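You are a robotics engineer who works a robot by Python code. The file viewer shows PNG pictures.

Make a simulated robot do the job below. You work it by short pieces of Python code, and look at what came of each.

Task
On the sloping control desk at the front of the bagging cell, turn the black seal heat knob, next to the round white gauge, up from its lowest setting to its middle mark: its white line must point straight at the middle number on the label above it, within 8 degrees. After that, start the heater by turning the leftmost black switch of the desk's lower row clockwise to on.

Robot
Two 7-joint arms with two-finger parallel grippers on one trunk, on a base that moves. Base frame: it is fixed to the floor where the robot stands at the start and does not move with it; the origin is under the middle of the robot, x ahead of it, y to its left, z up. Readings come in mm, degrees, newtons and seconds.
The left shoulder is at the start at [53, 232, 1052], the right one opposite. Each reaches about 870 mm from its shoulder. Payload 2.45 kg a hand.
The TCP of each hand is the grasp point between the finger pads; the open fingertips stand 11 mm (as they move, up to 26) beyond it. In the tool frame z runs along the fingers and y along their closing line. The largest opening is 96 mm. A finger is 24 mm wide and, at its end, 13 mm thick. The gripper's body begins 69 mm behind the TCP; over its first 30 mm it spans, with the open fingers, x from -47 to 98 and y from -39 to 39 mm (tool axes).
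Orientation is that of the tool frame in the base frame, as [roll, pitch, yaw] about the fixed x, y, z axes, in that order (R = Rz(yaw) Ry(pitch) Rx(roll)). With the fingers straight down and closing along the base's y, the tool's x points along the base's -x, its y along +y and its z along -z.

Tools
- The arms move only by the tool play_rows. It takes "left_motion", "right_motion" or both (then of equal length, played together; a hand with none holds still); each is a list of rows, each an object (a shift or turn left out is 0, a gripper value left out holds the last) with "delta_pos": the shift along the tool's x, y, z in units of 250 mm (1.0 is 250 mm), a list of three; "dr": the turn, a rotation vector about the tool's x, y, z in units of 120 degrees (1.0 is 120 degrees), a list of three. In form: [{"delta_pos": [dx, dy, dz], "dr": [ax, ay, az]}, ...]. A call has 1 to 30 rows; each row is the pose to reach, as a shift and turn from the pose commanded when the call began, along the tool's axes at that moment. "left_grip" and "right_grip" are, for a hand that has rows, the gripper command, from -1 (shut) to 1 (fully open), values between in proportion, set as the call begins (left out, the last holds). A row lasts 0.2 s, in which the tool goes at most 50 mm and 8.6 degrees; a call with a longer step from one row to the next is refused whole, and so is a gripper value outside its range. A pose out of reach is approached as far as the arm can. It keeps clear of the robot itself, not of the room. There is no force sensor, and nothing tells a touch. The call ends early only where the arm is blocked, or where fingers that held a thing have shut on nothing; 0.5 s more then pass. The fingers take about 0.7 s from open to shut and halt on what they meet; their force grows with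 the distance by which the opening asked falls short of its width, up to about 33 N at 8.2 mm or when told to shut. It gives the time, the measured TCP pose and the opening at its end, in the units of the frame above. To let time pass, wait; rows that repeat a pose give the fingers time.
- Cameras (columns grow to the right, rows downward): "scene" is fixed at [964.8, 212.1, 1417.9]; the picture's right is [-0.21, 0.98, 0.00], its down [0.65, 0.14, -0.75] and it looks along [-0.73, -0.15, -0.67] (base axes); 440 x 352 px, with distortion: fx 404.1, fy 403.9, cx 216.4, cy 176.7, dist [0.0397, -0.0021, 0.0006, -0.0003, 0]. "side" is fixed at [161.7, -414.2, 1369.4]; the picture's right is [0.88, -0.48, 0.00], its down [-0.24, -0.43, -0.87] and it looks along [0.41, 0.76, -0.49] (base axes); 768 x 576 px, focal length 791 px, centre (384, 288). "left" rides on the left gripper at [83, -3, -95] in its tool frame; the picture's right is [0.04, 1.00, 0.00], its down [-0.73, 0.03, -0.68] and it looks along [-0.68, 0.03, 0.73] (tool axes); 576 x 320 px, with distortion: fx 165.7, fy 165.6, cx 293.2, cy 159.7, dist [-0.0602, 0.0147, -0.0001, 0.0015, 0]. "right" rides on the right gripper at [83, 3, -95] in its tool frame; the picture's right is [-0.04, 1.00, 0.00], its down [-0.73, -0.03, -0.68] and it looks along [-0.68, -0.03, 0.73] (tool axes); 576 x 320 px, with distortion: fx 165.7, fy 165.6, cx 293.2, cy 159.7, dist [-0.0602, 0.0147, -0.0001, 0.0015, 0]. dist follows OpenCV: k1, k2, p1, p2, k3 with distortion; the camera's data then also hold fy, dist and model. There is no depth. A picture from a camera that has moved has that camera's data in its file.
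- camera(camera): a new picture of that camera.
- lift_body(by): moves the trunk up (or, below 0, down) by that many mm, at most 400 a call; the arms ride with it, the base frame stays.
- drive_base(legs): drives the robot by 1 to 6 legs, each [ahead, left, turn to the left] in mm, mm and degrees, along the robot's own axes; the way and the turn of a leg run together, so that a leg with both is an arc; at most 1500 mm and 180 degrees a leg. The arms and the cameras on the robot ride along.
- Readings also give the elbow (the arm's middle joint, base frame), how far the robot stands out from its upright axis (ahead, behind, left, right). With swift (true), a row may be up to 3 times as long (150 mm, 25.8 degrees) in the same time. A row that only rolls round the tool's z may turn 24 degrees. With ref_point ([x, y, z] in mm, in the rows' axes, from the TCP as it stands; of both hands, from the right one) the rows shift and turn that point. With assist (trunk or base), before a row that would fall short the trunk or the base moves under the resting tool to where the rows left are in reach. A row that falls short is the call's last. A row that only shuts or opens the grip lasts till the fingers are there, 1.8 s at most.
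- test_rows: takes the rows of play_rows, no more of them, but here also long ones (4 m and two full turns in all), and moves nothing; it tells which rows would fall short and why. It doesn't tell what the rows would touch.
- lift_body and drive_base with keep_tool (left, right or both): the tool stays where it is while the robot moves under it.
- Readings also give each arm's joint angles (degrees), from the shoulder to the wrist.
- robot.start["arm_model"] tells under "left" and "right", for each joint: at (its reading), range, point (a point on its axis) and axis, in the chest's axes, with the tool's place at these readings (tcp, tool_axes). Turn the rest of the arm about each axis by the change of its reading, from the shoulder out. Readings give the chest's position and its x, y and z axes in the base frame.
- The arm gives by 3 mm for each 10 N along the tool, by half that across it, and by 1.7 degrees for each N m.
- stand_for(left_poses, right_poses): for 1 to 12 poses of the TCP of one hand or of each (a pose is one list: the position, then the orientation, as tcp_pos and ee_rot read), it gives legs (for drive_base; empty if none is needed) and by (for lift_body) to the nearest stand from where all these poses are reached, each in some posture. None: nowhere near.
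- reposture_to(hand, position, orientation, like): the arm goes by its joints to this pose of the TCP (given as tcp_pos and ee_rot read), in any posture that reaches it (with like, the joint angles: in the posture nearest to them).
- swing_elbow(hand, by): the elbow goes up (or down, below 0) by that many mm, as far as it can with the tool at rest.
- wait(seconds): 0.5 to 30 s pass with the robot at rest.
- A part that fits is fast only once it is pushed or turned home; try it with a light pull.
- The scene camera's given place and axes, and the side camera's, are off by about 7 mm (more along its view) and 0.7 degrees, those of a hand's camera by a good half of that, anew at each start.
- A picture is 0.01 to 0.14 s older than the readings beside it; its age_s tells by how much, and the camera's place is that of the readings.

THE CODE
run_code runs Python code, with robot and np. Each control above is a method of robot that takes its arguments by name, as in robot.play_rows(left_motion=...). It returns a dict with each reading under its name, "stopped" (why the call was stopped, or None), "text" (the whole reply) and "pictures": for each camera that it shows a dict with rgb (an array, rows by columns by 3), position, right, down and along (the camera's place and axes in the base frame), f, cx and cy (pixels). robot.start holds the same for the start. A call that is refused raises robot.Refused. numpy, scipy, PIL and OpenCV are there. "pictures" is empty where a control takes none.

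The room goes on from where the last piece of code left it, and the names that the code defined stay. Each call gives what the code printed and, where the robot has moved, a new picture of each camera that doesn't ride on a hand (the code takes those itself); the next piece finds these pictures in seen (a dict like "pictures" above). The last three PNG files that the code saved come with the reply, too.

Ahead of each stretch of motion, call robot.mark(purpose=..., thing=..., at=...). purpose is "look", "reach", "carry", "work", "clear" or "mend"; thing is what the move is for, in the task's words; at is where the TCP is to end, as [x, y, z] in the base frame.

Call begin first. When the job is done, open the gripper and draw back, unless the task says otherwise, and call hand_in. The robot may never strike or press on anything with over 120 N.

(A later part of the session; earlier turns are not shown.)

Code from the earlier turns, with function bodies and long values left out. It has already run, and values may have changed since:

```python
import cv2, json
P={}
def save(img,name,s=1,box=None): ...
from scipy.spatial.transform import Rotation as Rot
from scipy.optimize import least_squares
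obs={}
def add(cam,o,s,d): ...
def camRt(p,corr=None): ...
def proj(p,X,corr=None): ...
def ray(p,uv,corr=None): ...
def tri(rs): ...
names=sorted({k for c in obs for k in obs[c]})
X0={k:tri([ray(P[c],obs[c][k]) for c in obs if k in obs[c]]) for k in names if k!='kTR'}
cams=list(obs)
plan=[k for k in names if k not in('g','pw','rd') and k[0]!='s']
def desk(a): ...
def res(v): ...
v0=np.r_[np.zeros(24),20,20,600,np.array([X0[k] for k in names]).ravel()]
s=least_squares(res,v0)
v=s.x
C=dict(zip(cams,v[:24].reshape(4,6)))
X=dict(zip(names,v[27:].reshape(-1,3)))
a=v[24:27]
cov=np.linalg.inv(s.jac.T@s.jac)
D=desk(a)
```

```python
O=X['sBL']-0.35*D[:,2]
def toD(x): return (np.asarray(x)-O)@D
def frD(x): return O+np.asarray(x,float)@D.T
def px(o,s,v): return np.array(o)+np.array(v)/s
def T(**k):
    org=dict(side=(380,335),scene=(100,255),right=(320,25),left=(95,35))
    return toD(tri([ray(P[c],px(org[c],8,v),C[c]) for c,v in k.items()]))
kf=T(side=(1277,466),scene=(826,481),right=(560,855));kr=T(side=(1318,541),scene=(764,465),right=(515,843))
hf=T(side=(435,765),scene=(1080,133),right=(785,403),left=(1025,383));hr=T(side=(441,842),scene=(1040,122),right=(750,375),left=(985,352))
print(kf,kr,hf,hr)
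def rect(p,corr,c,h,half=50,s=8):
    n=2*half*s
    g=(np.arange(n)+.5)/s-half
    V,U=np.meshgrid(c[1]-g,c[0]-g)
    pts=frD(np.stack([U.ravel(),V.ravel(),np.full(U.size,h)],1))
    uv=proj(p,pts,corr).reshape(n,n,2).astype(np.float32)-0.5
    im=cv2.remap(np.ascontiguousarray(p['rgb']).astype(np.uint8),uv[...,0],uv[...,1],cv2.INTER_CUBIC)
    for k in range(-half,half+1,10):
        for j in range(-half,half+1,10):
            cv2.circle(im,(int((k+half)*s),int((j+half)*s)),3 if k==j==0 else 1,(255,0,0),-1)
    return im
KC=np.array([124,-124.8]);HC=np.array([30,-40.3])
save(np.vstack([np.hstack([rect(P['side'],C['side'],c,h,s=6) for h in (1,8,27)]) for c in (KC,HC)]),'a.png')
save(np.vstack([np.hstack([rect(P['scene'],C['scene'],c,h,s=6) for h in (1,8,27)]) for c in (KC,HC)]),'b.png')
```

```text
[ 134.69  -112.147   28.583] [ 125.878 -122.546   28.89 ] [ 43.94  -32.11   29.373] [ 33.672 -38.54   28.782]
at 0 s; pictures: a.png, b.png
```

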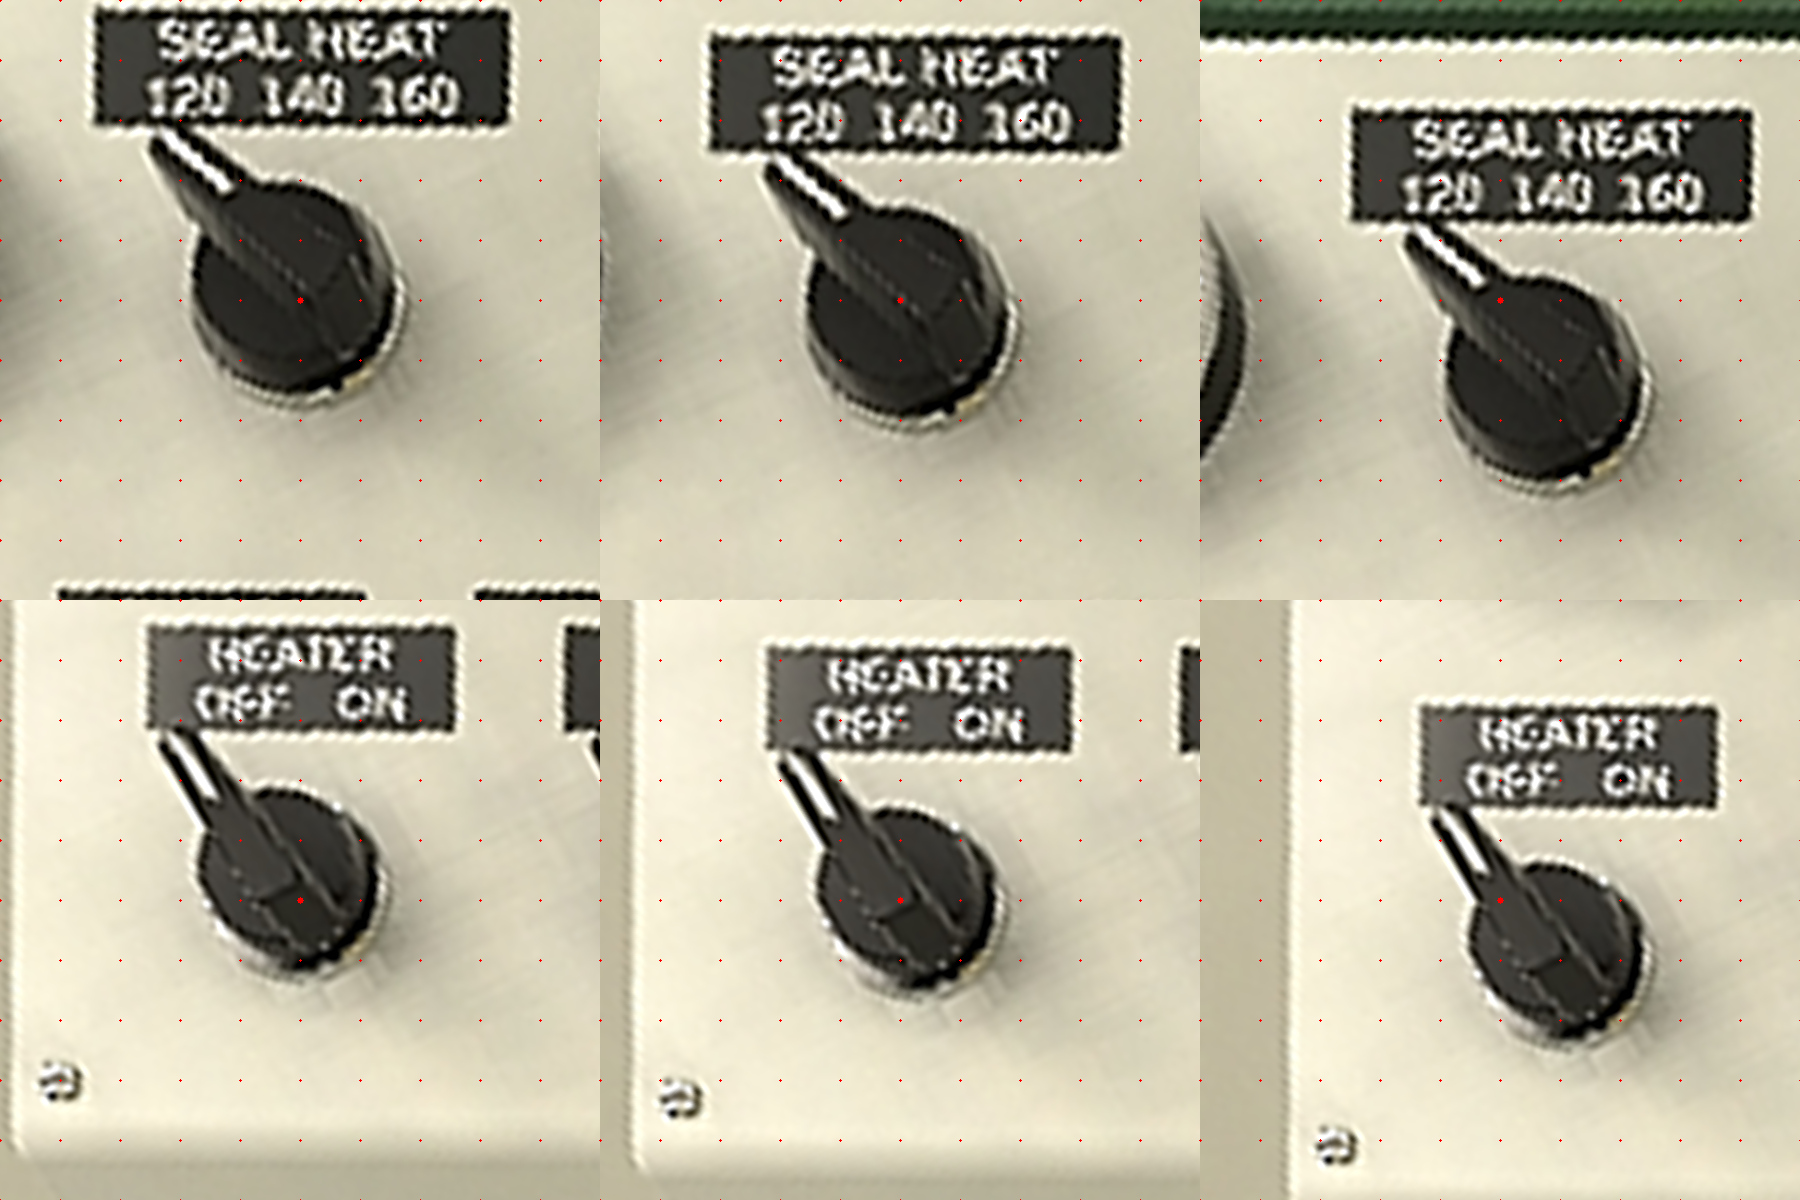

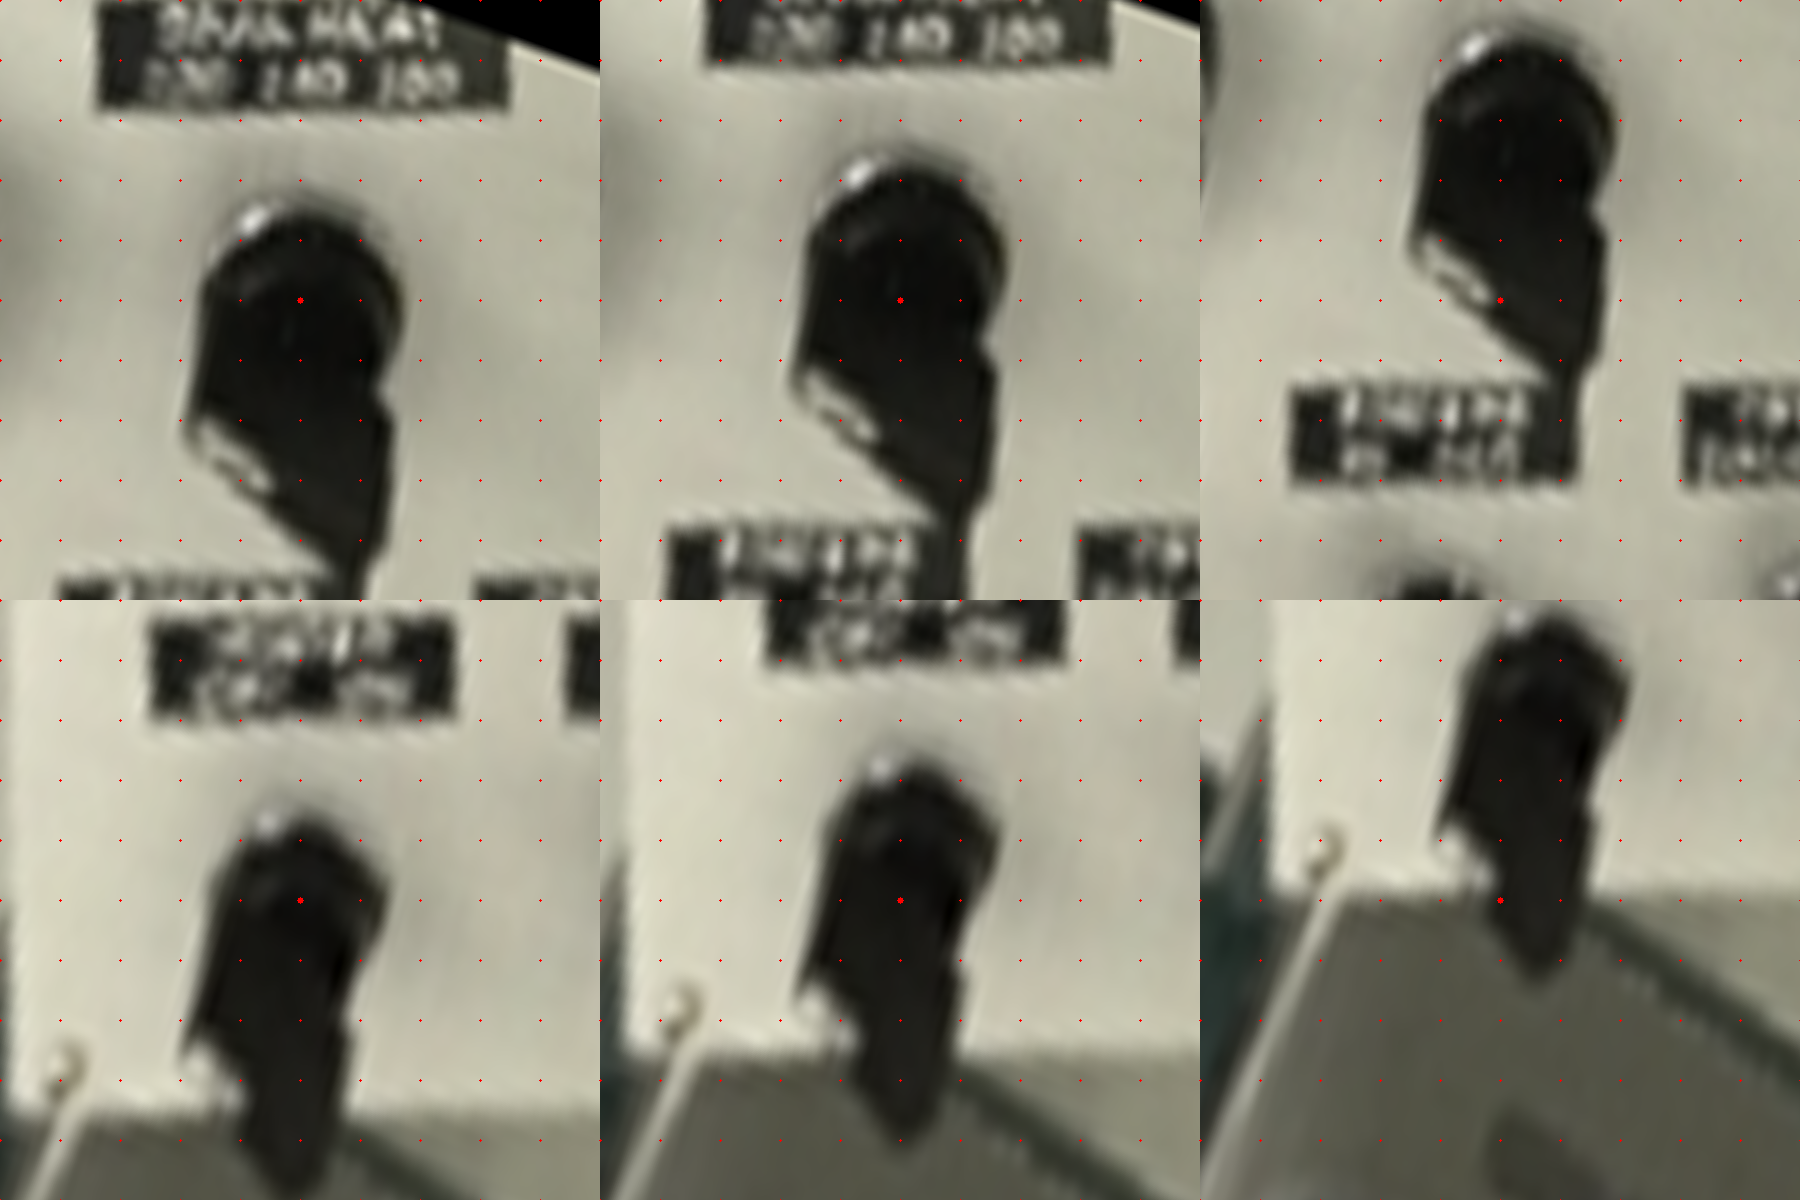

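```python
from scipy.spatial.transform import Slerp
KC=np.array([124,-124.8]);HC=np.array([30.7,-40.3])
def Rtool(ang):
    p=D@np.array([np.cos(np.radians(ang)),np.sin(np.radians(ang)),0]);z=-D[:,2];x=-p
    return np.array([x,np.cross(z,x),z]).T
def pose(c,h,ang): return frD([c[0],c[1],h]),Rtool(ang)
def rd(r,h): return np.array(r[h+'_tcp_pos'],float),Rot.from_euler('xyz',r[h+'_ee_rot'],degrees=True).as_matrix()
def rows(cur,ps):
    p0,R0=cur
    return [dict(delta_pos=list(map(float,R0.T@(p-p0)/250)),dr=list(map(float,np.degrees(Rot.from_matrix(R0.T@R).as_rotvec())/120))) for p,R in ps]
seq=[pose(KC,90,50),pose(KC,42,50),pose(KC,42,0),pose(KC,80,0),pose(HC,80,30),pose(HC,42,30),pose(HC,42,-32),pose(HC,150,-30)]
for p,R in seq: print(p,Rot.from_matrix(R).as_euler('xyz',degrees=True))
for h in('left','right'):
    print(h,robot.test_rows(**{h+'_motion':rows(rd(robot.start,h),seq)})['text'])
save(np.hstack([rect(P['right'],C['right'],np.array([30.7,-40.3-69.5*i]),29,half=30,s=6) for i in (0,1,2,3,4)]),'a.png')
save(np.vstack([np.hstack([rect(P['side'],C['side'],c,h,half=30,s=8) for h in (9,12,29)]) for c in (KC,HC)]),'b.png')
save(P['side']['rgb'],'c.png',4,(470,400,768,576))
```

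```text
[620.796  95.645 897.808] [-164.202   12.868 -101.109]
[635.6   103.221 852.781] [-164.202   12.868 -101.109]
[635.6   103.221 852.781] [ 180.      20.271 -152.901]
[623.88   97.224 888.427] [ 180.      20.271 -152.901]
[507.475 132.579 856.102] [-169.537   17.46  -121.29 ]
[519.195 138.576 820.456] [-169.537   17.46  -121.29 ]
[519.195 138.576 820.456] [168.926  17.086 173.43 ]
[485.885 121.531 921.767] [169.537  17.46  175.488]
left left hand would fall short: row 1, 2, 3, 4, 5, 6, 7 (row 1: joint 1, 2 at its end (1 is at the shoulder); short by 86.0 mm and 22.0 degrees; another posture of the arm reaches the last pose; with assist the robot looks for a place from which the rows are in reach)
right right hand would fall short: row 1, 2, 3 (row 1: joint 7 at its end (1 is at the shoulder); short by 58.0 mm and 17.0 degrees; another posture of the arm reaches the last pose; with assist the robot looks for a place from which the rows are in reach)
at 0 s; pictures: scene, side, a.png, b.png, c.png
```

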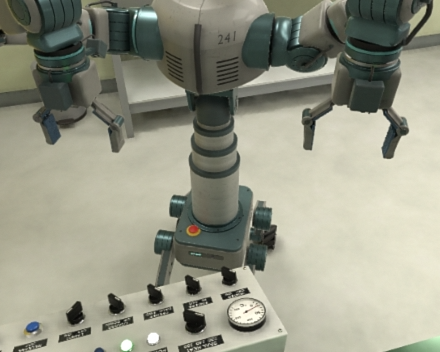

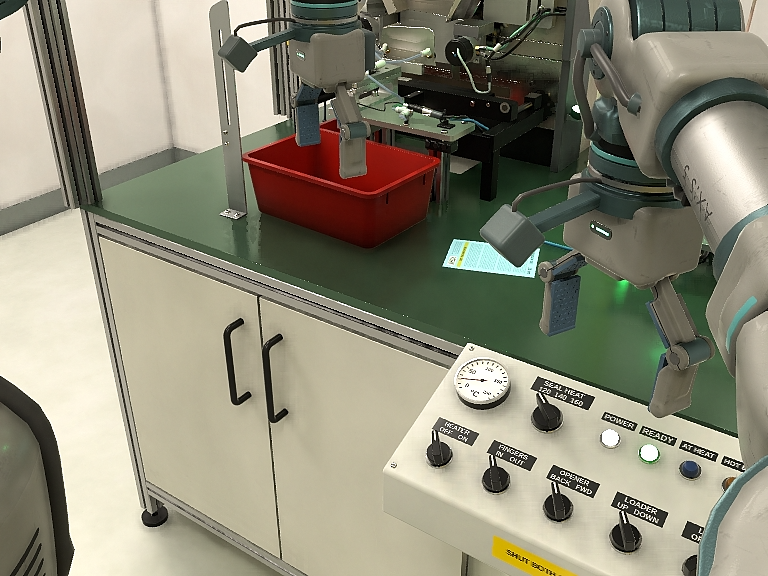

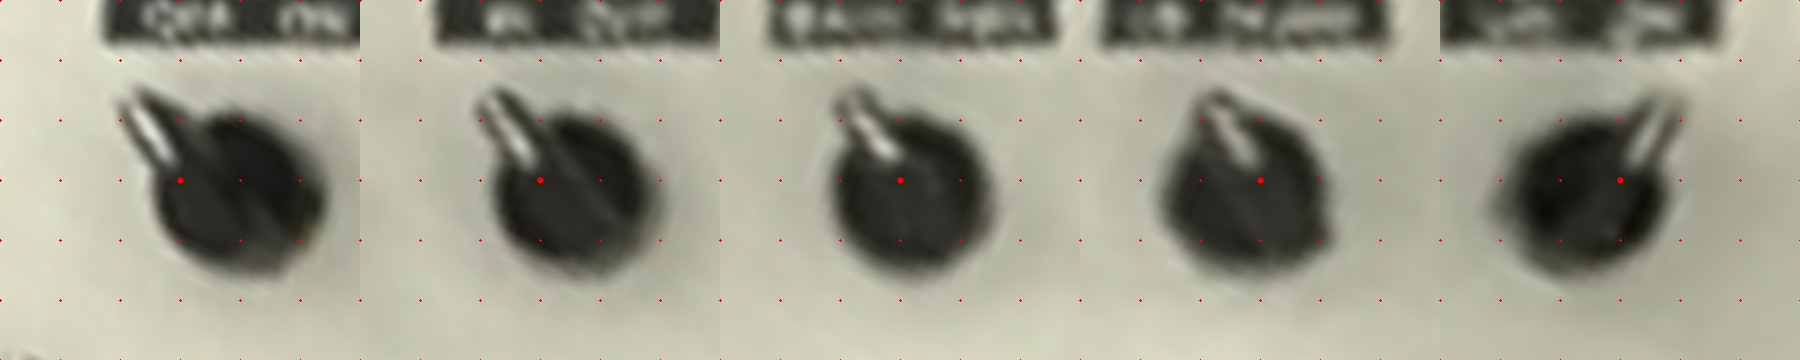

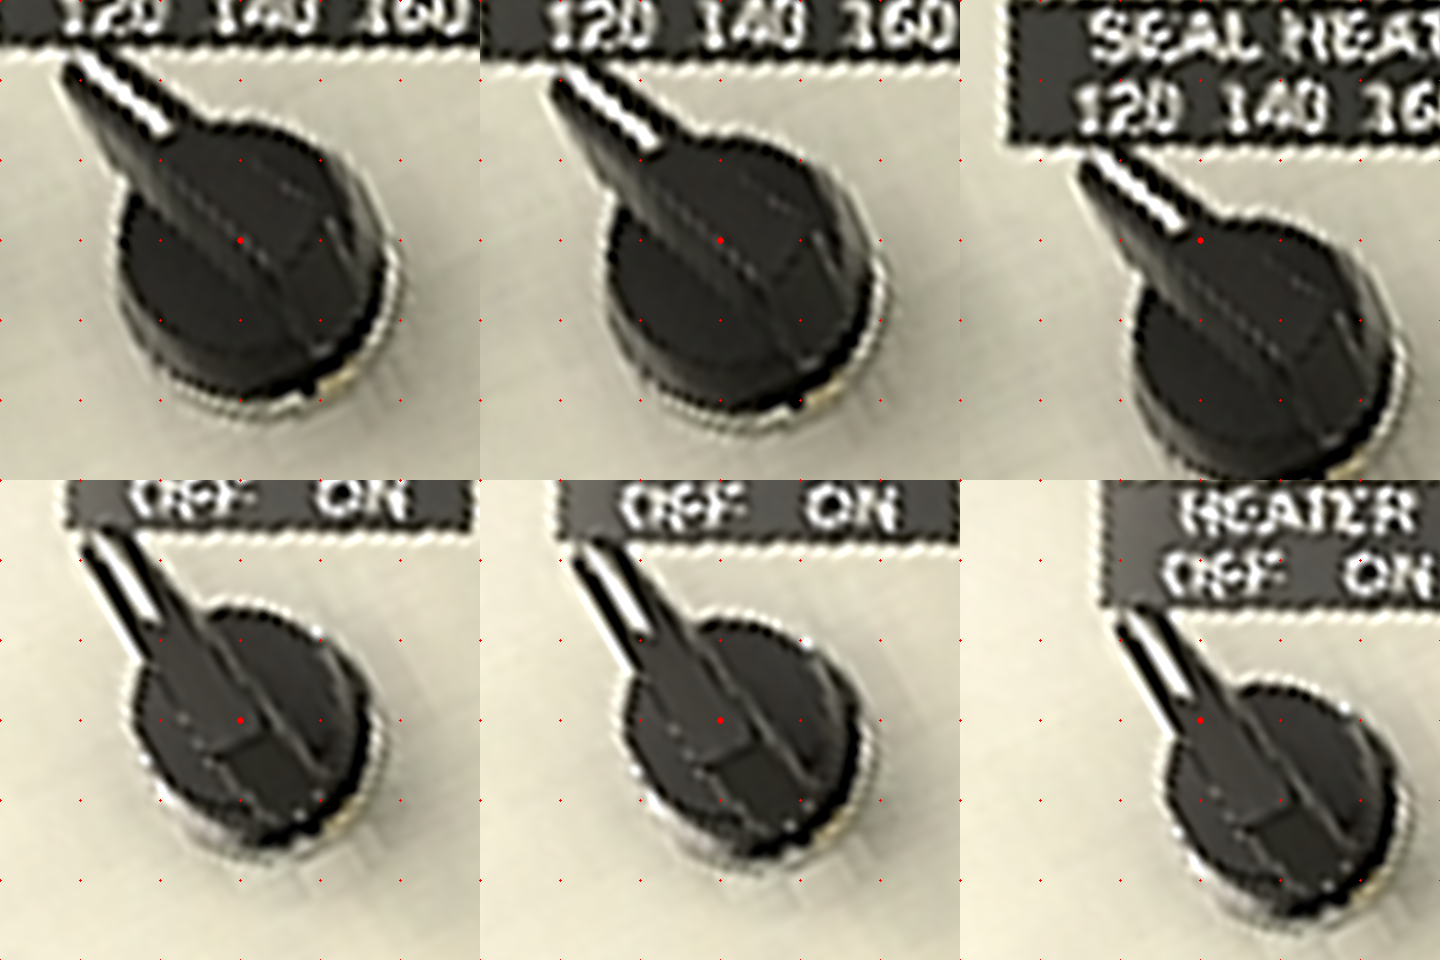

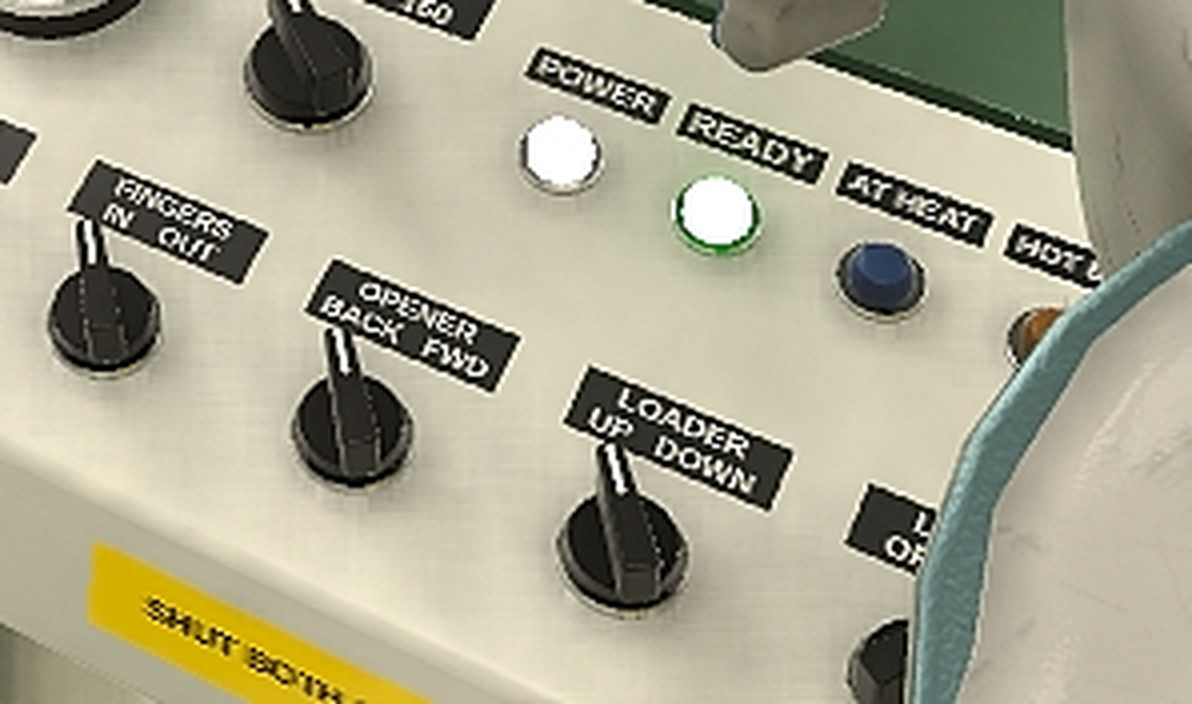

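```python
AM=robot.start['arm_model']
cp=np.array(robot.start['chest position']);cR=np.array(robot.start['chest axes']).T
def fk(h,q,cp=cp,cR=cR):
    m=AM[h];R=np.eye(3);t=np.zeros(3);pts=[]
    for i in range(7):
        ax=np.array(m['axis'][i]);ax/=np.linalg.norm(ax);pt=np.array(m['point'][i])
        pts.append(cp+cR@(R@pt+t))
        Ri=Rot.from_rotvec(ax*np.radians(q[i]-m['at'][i])).as_matrix()
        t=t+R@(pt-Ri@pt);R=R@Ri
    return cp+cR@(R@np.array(m['tcp'])+t),cR@R@np.array(m['tool_axes']).T,np.array(pts)
for h in AM: print(fk(h,AM[h]['at'])[0])
def ik(h,ps,q0,w=0.02,dz=0):
    rg=np.array(AM[h]['range'])
    def f(q):
        p,R,_=fk(h,q,cp+[0,0,dz])
        return np.r_[p-ps[0],3*np.degrees(Rot.from_matrix(R.T@ps[1]).as_rotvec()),w*(q-q0)]
    s=least_squares(f,np.clip(q0,rg[:,0]+3.1,rg[:,1]-3.1),bounds=(rg[:,0]+3,rg[:,1]-3))
    return s.x,np.linalg.norm(s.fun[:6])
def mk(f): return [pose(KC,90,50+f),pose(KC,42,50+f),pose(KC,42,f),pose(KC,80,f),pose(HC,80,30+f),pose(HC,42,30+f),pose(HC,42,-32+f),pose(HC,150,-30+f)]
def interp(a,b,ts):
    sl=Slerp([0,1],Rot.from_matrix([a[1],b[1]]))
    return [(a[0]+(b[0]-a[0])*t,sl(t).as_matrix()) for t in ts]
for h in AM:
  for f in(0,-180):
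    q=np.array(AM[h]['at']);print(h,f)
    c=rd(robot.start,h);sq=interp(c,mk(f)[0],[.33,.66])+mk(f)
    for ps in sq:
        q,e=ik(h,ps,q);print(q.round(0),round(e,1),fk(h,q)[2][3].round(0))
    print(robot.test_rows(**{h+'_motion':rows(c,sq)})['text'])
def pl(ps): return [float(x) for x in np.r_[ps[0],Rot.from_matrix(ps[1]).as_euler('xyz',degrees=True)]]
for h in AM: print(robot.stand_for(**{h+'_poses':[pl(x) for x in mk(0)]})['text'])
```

```text
[ 484.605  300.54  1096.757]
[ 509.134  -94.891 1069.703]
left 0
[-29. 144.  45.  96. 124. -75.  66.] 0.0 [ 249.  417. 1269.]
[-63. 144.  84.  95.  91. -88. 109.] 1.5 [ 337.  410. 1140.]
[-63. 144.  73. 102.  81. -66. 143.] 62.5 [ 338.  411. 1134.]
[-63. 144.  65. 101.  79. -58. 144.] 70.1 [ 338.  412. 1131.]
[-63. 144.  65. 101.  79. -58.  94.] 70.0 [ 338.  412. 1131.]
[-63. 144.  71. 101.  80. -64.  93.] 63.7 [ 338.  411. 1133.]
[-63. 144.  69. 116.  78. -77. 138.] 13.6 [ 338.  411. 1132.]
[-63. 144.  63. 115.  75. -69. 138.] 19.6 [ 338.  413. 1129.]
[-63. 144.  63. 115.  75. -69.  76.] 19.5 [ 338.  413. 1129.]
[-63. 144.  81. 118.  84. -89.  78.] 9.5 [ 337.  410. 1139.]
left hand would fall short: row 3, 4, 5, 6, 7, 8, 9 (row 3: joint 1, 2 at its end (1 is at the shoulder); short by 86.0 mm and 21.0 degrees; another posture of the arm reaches the last pose; with assist the robot looks for a place from which the rows are in reach)
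left -180
[-37. 144.  56.  93. 117. -87.  12.] 0.0 [ 276.  414. 1244.]
[-63. 144.  84.  96.  90. -91.  -9.] 18.4 [ 337.  410. 1140.]
[-63. 144.  73. 102.  81. -66. -37.] 62.5 [ 338.  411. 1134.]
[-63. 144.  65. 101.  79. -58. -36.] 70.0 [ 338.  412. 1131.]
[-63. 144.  65. 101.  79. -58. -86.] 70.0 [ 338.  412. 1131.]
[-63. 144.  71. 101.  80. -64. -87.] 63.7 [ 338.  411. 1133.]
[-63. 144.  69. 116.  78. -77. -42.] 13.5 [ 338.  411. 1132.]
[-63. 144.  63. 115.  75. -69. -42.] 19.5 [ 338.  413. 1129.]
[ -63.  144.   63.  115.   75.  -69. -104.] 19.6 [ 338.  413. 1129.]
[ -63.  144.   81.  118.   84.  -89. -102.] 9.5 [ 337.  410. 1139.]
left hand would fall short: row 2, 3, 4, 5, 6, 7, 8, 9, 10 (row 2: joint 1, 2 at its end (1 is at the shoulder); short by 20.0 mm and 7.0 degrees; another posture of the arm reaches the last pose; with assist the robot looks for a place from which the rows are in reach)
right 0
[ 116.   18.  -86.   83.  -82.   97. -139.] 0.0 [ 376. -307. 1151.]
[ 111.   10.  -90.   78.  -91.   87. -163.] 0.0 [ 390. -262. 1123.]
[ 120.    1. -116.   79.  -90.   55. -169.] 35.3 [ 380. -212. 1164.]
[ 118.   -3. -122.   75.  -90.   49. -169.] 35.7 [ 383. -190. 1145.]
[ 113.   -5. -117.   61.  -76.   57. -143.] 0.0 [ 387. -177. 1122.]
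[ 118.   -2. -115.   66.  -74.   59. -142.] 0.0 [ 383. -191. 1148.]
[ 122.   -3. -116.   89.  -84.   54. -145.] 0.0 [ 374. -185. 1173.]
[ 118.   -6. -119.   86.  -87.   52. -146.] 0.0 [ 380. -172. 1149.]
[ 120.   -6. -121.   86.  -85.   50.  -84.] 0.0 [ 377. -168. 1156.]
[ 130.   -0. -113.   95.  -78.   57.  -86.] 0.0 [ 354. -204. 1220.]
right hand would fall short: row 3, 4, 5 (row 3: joint 7 at its end (1 is at the shoulder); short by 58.0 mm and 16.0 degrees; another posture of the arm reaches the last pose; with assist the robot looks for a place from which the rows are in reach)
right -180
[116.  20. -87.  82. -76.  93. -82.] 0.0 [ 373. -320. 1149.]
[111.  13. -91.  78. -84.  81. -47.] 0.0 [ 388. -279. 1125.]
[107.   2. -95.  67. -94.  73. -10.] 0.0 [ 396. -211. 1096.]
[103.  -1. -97.  61. -96.  69. -12.] 0.0 [ 396. -194. 1069.]
[102.  -1. -96.  61. -97.  70.  37.] 0.0 [ 397. -194. 1065.]
[105.   1. -94.  66. -96.  73.  39.] 0.0 [ 396. -208. 1085.]
[ 106.    2.  -98.   90. -101.   72.   34.] 0.0 [ 396. -212. 1090.]
[ 103.   -0. -101.   86. -104.   69.   33.] 0.0 [ 397. -202. 1069.]
[  98.    1.  -95.   86. -108.   74.   93.] 0.0 [ 398. -206. 1043.]
[ 107.    4.  -88.   95. -100.   83.   94.] 0.0 [ 396. -228. 1100.]
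right hand would fall short: row 9, 10 (row 9: joint 7 at its end (1 is at the shoulder); short by 0.0 mm and 99.0 degrees; another posture of the arm reaches the last pose; with assist the robot looks for a place from which the rows are in reach)
legs: []
by: -100.0
legs: [[75.0, 75.0, 0.0]]
by: 0.0
at 0 s; pictures: scene, side
```

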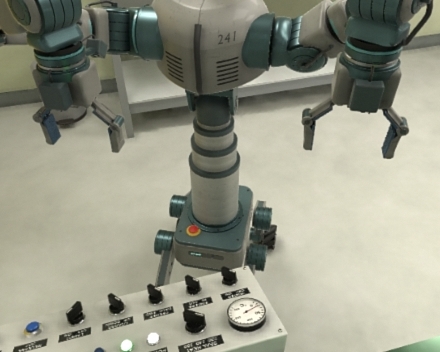

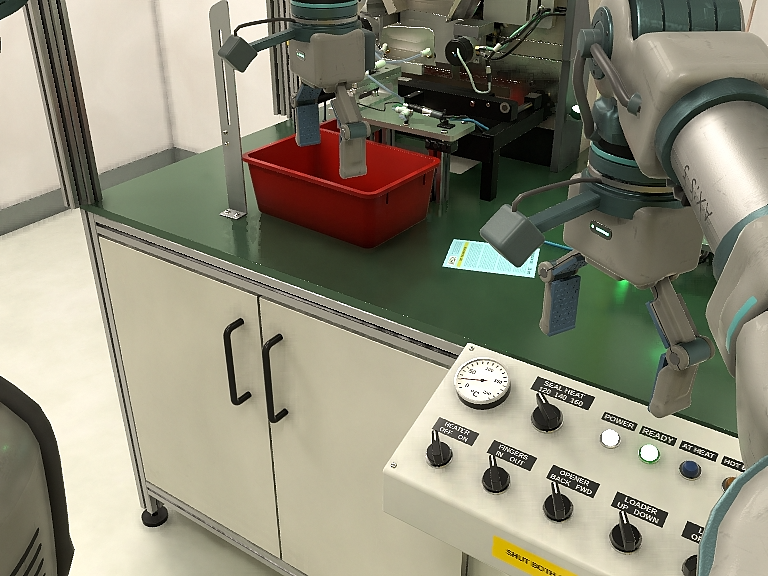

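```python
def prof(n,ramp=0.2):
    t=(np.arange(n)+.5)/n;v=np.minimum(1,np.minimum(t,1-t)/ramp);return np.cumsum(v)/v.sum()
def bez(cs,t):
    cs=[np.array(c,float) for c in cs]
    while len(cs)>1: cs=[a+(b-a)*t for a,b in zip(cs,cs[1:])]
    return cs[0]
def path(a,b,n,via=(),ramp=0.2):
    sl=Slerp([0,1],Rot.from_matrix([a[1],b[1]]))
    return [(bez([a[0],*via,b[0]],t),sl(min(t,1)).as_matrix()) for t in prof(n,ramp)]
def steps(a,ps):
    q=[a]+ps
    return max(np.linalg.norm(x[0]-y[0]) for x,y in zip(q,q[1:])),max(np.degrees(Rot.from_matrix(x[1].T@y[1]).magnitude()) for x,y in zip(q,q[1:]))
cmd=rd(robot.start,'right')
# whole plan, with the turn unwrapped past 180 degrees
rw=rows(cmd,mk(-180))
for r_ in rw[-2:]:
    d=np.array(r_['dr']);r_['dr']=list(map(float,d*(1-3/np.linalg.norm(d))))
tt=robot.test_rows(right_motion=rw)['text'];print(tt)
def show(r):
    p,R=rd(r,'right');x=R[:,0]@D
    print('stopped',r['stopped'],'desk',toD(p),'ang',np.degrees(np.arctan2(x[1],x[0])).round(1),'z',R[:,2]@D,'gap',r['right_finger_gap'],r['right_joint angles'],'t',r['t'])
def go(ps,grip=None):
    global cmd,last
    kw={} if grip is None else dict(right_grip=grip)
    last=robot.play_rows(right_motion=rows(cmd,ps),**kw);cmd=ps[-1];show(last);return last
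n_=D[:,2]
tg=pose(KC,75,50-180)
ps=path(cmd,tg,16,via=[tg[0]+90*n_]);print(steps(cmd,ps))
if 'fall short' not in tt:
    robot.mark(purpose='reach',thing='black seal heat knob',at=list(map(float,tg[0])))
    r=go(ps,-0.25);print(r['text'])
    Q1=robot.camera(camera='right')['pictures']['right']
    save(Q1['rgb'],'a.png',3)
```

```text
every row is in reach
(np.float64(30.51801835450544), np.float64(8.136085514755493))
stopped None desk [ 124.918 -123.822   76.114] ang 50.1 z [ 0.001  0.002 -1.   ] gap 35.6 [110.0, 1.0, -101.8, 67.2, -88.7, 67.4, -9.6] t 3.7
t: 3.7
left_tcp_pos: [489.0, 301.1, 1091.6]
left_ee_rot: [-179.9, 0.0, -179.8]
left_finger_gap: 95.7
left_joint angles: [-18.0, 139.2, 40.1, 92.2, 132.2, -89.8, 30.9]
left_elbow: [200.1, 439.4, 1283.6]
right_tcp_pos: [625.4, 99.1, 885.1]
right_ee_rot: [164.2, -13.0, 79.0]
right_finger_gap: 35.6
right_joint angles: [110.0, 1.0, -101.8, 67.2, -88.7, 67.4, -9.6]
right_elbow: [391.8, -207.1, 1108.5]
right joints allow a turn about the tool's z of: [180.0, -160.0]
trunk travel left (down, up): [-222.0, 345.0]
robot x, y, heading: [0.6, 2.7, 0.1]
stands out: [664.0, 305.0, 527.0, 291.0]
chest position: [38.5, 2.8, 1054.0]
chest axes: [[0.9863, -0.0003, -0.1652], [0.0, 1.0, -0.0021], [0.1652, 0.0021, 0.9863]]
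at 4 s; pictures: scene, side, a.png
```

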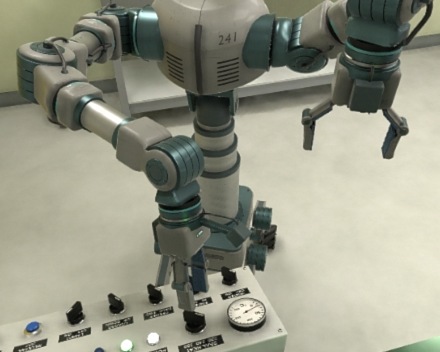

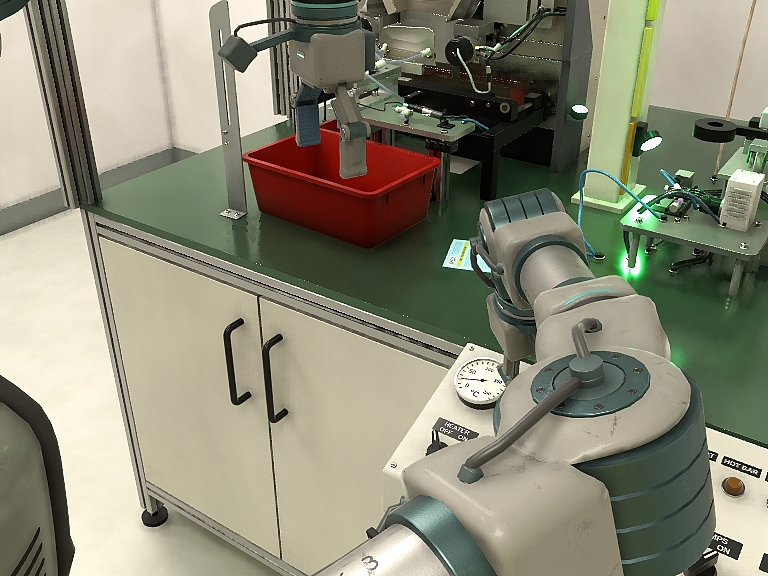

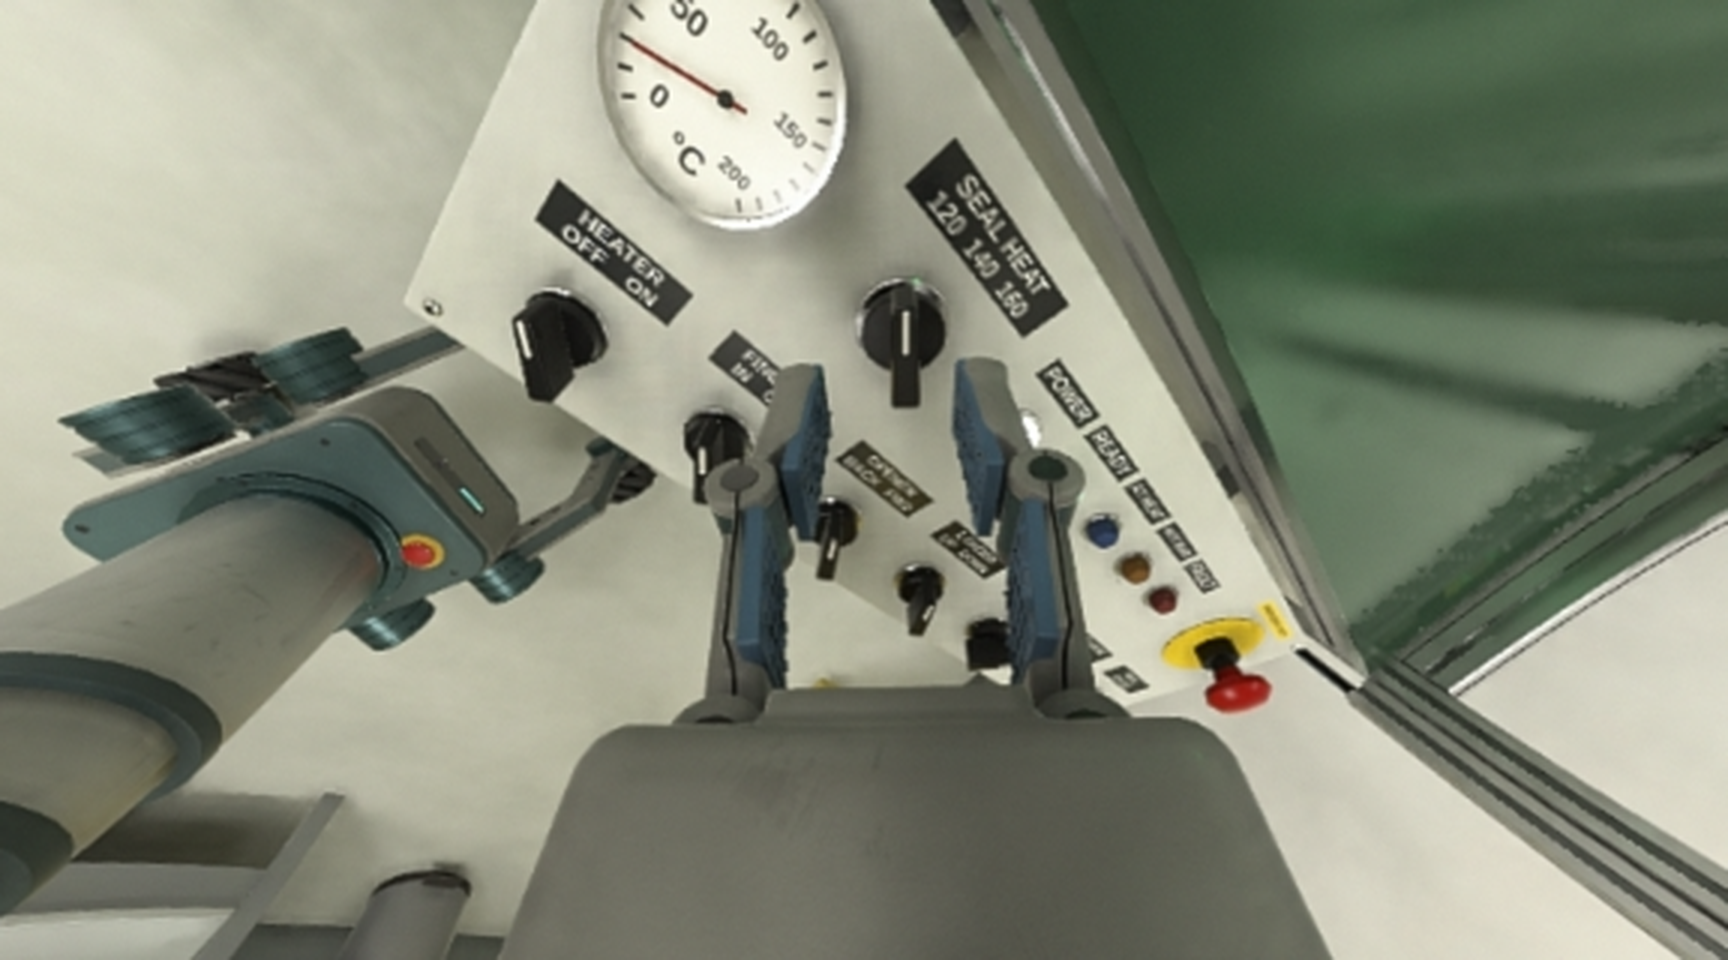

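```python
r1=last
o1={k:np.array(v)/3 for k,v in dict(g=(725,99),sBL=(432,307),hTL=(558,179),hTR=(693,295),hBR=(669,326),hBL=(535,219),kTL=(954,138),kTR=(1069,304),kBR=(1025,338),kBL=(905,185),fTL=(732,330),fBL=(708,357),oTL=(861,440),oTR=(933,498),oBR=(909,517),oBL=(837,461),lTL=(955,520),lBL=(930,537),lBR=(988,579)).items()}
ks=list(o1)
print(np.c_[proj(Q1,np.array([X[k] for k in ks]),C['right'])-np.array([o1[k] for k in ks])])
def pnp(p,o,c0):
    ks=list(o)
    s=least_squares(lambda c:(proj(p,np.array([X[k] for k in ks]),c)-np.array([o[k] for k in ks])).ravel(),c0)
    print('rms',np.sqrt(np.mean(s.fun**2)));return s.x
c1=pnp(Q1,o1,C['right']);print(c1,C['right'])
p,R=rd(r1,'right');Rc,tc=camRt(Q1);print(R.T@(tc-p),R.T@Rc)
p0,R0=rd(robot.start,'right');Rc0,tc0=camRt(P['right']);print(R0.T@(tc0-p0),R0.T@Rc0)
im=cv2.resize(np.ascontiguousarray(Q1['rgb'][80:200,225:375]),None,fx=9,fy=9,interpolation=cv2.INTER_CUBIC)
for cc,col in((None,(255,0,0)),(C['right'],(0,255,0))):
    for z in (0,24,47,66,76):
        u=(proj(Q1,p+R[:,2]*z,cc)[0]-[225,80])*9;cv2.circle(im,tuple(u.astype(int)),3,col,-1)
    for x in(-12,12):
        for y in(-17.8,17.8):
            u=(proj(Q1,p+R@[x,y,24],cc)[0]-[225,80])*9;cv2.circle(im,tuple(u.astype(int)),3,col,-1)
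save(im,'a.png')
save(np.hstack([rect(Q1,c1,KC,h,s=6) for h in (0,10,29)]),'b.png')
S1=seen['scene']
im=cv2.resize(np.ascontiguousarray(S1['rgb'][240:352,140:260]),None,fx=9,fy=9,interpolation=cv2.INTER_CUBIC)
for x in(-12,12):
    for y in(-17.8,17.8,-30,30):
        u=(proj(S1,p+R@[x,y,24],C['scene'])[0]-[140,240])*9;cv2.circle(im,tuple(u.astype(int)),3,(255,0,0),-1)
save(im,'c.png')
```

```text
[[-8.795  9.   ]
 [-5.251  5.841]
 [-7.176  7.598]
 [-6.457  5.976]
 [-6.267  5.632]
 [-6.433  6.858]
 [-8.489  7.389]
 [-6.935  5.553]
 [-7.408  5.358]
 [-8.166  6.632]
 [-5.542  5.776]
 [-6.     5.257]
 [-5.322  4.114]
 [-4.62   4.799]
 [-5.375  3.613]
 [-6.027  3.326]
 [-4.513  3.579]
 [-4.773  2.432]
 [-5.374  2.672]]
rms 0.4034550952752198
[-7.787  5.298  1.367  0.466 -0.176 -0.068] [-0.541 -1.715 -0.571  0.09  -0.114 -0.018]
[ 83.009   3.365 -94.537] [[-0.04  -0.735 -0.677]
 [ 0.999 -0.029 -0.028]
 [ 0.001 -0.678  0.735]]
[ 81.806   3.088 -97.106] [[-0.038 -0.735 -0.677]
 [ 0.999 -0.029 -0.025]
 [-0.001 -0.678  0.735]]
at 4 s; pictures: a.png, b.png, c.png
```

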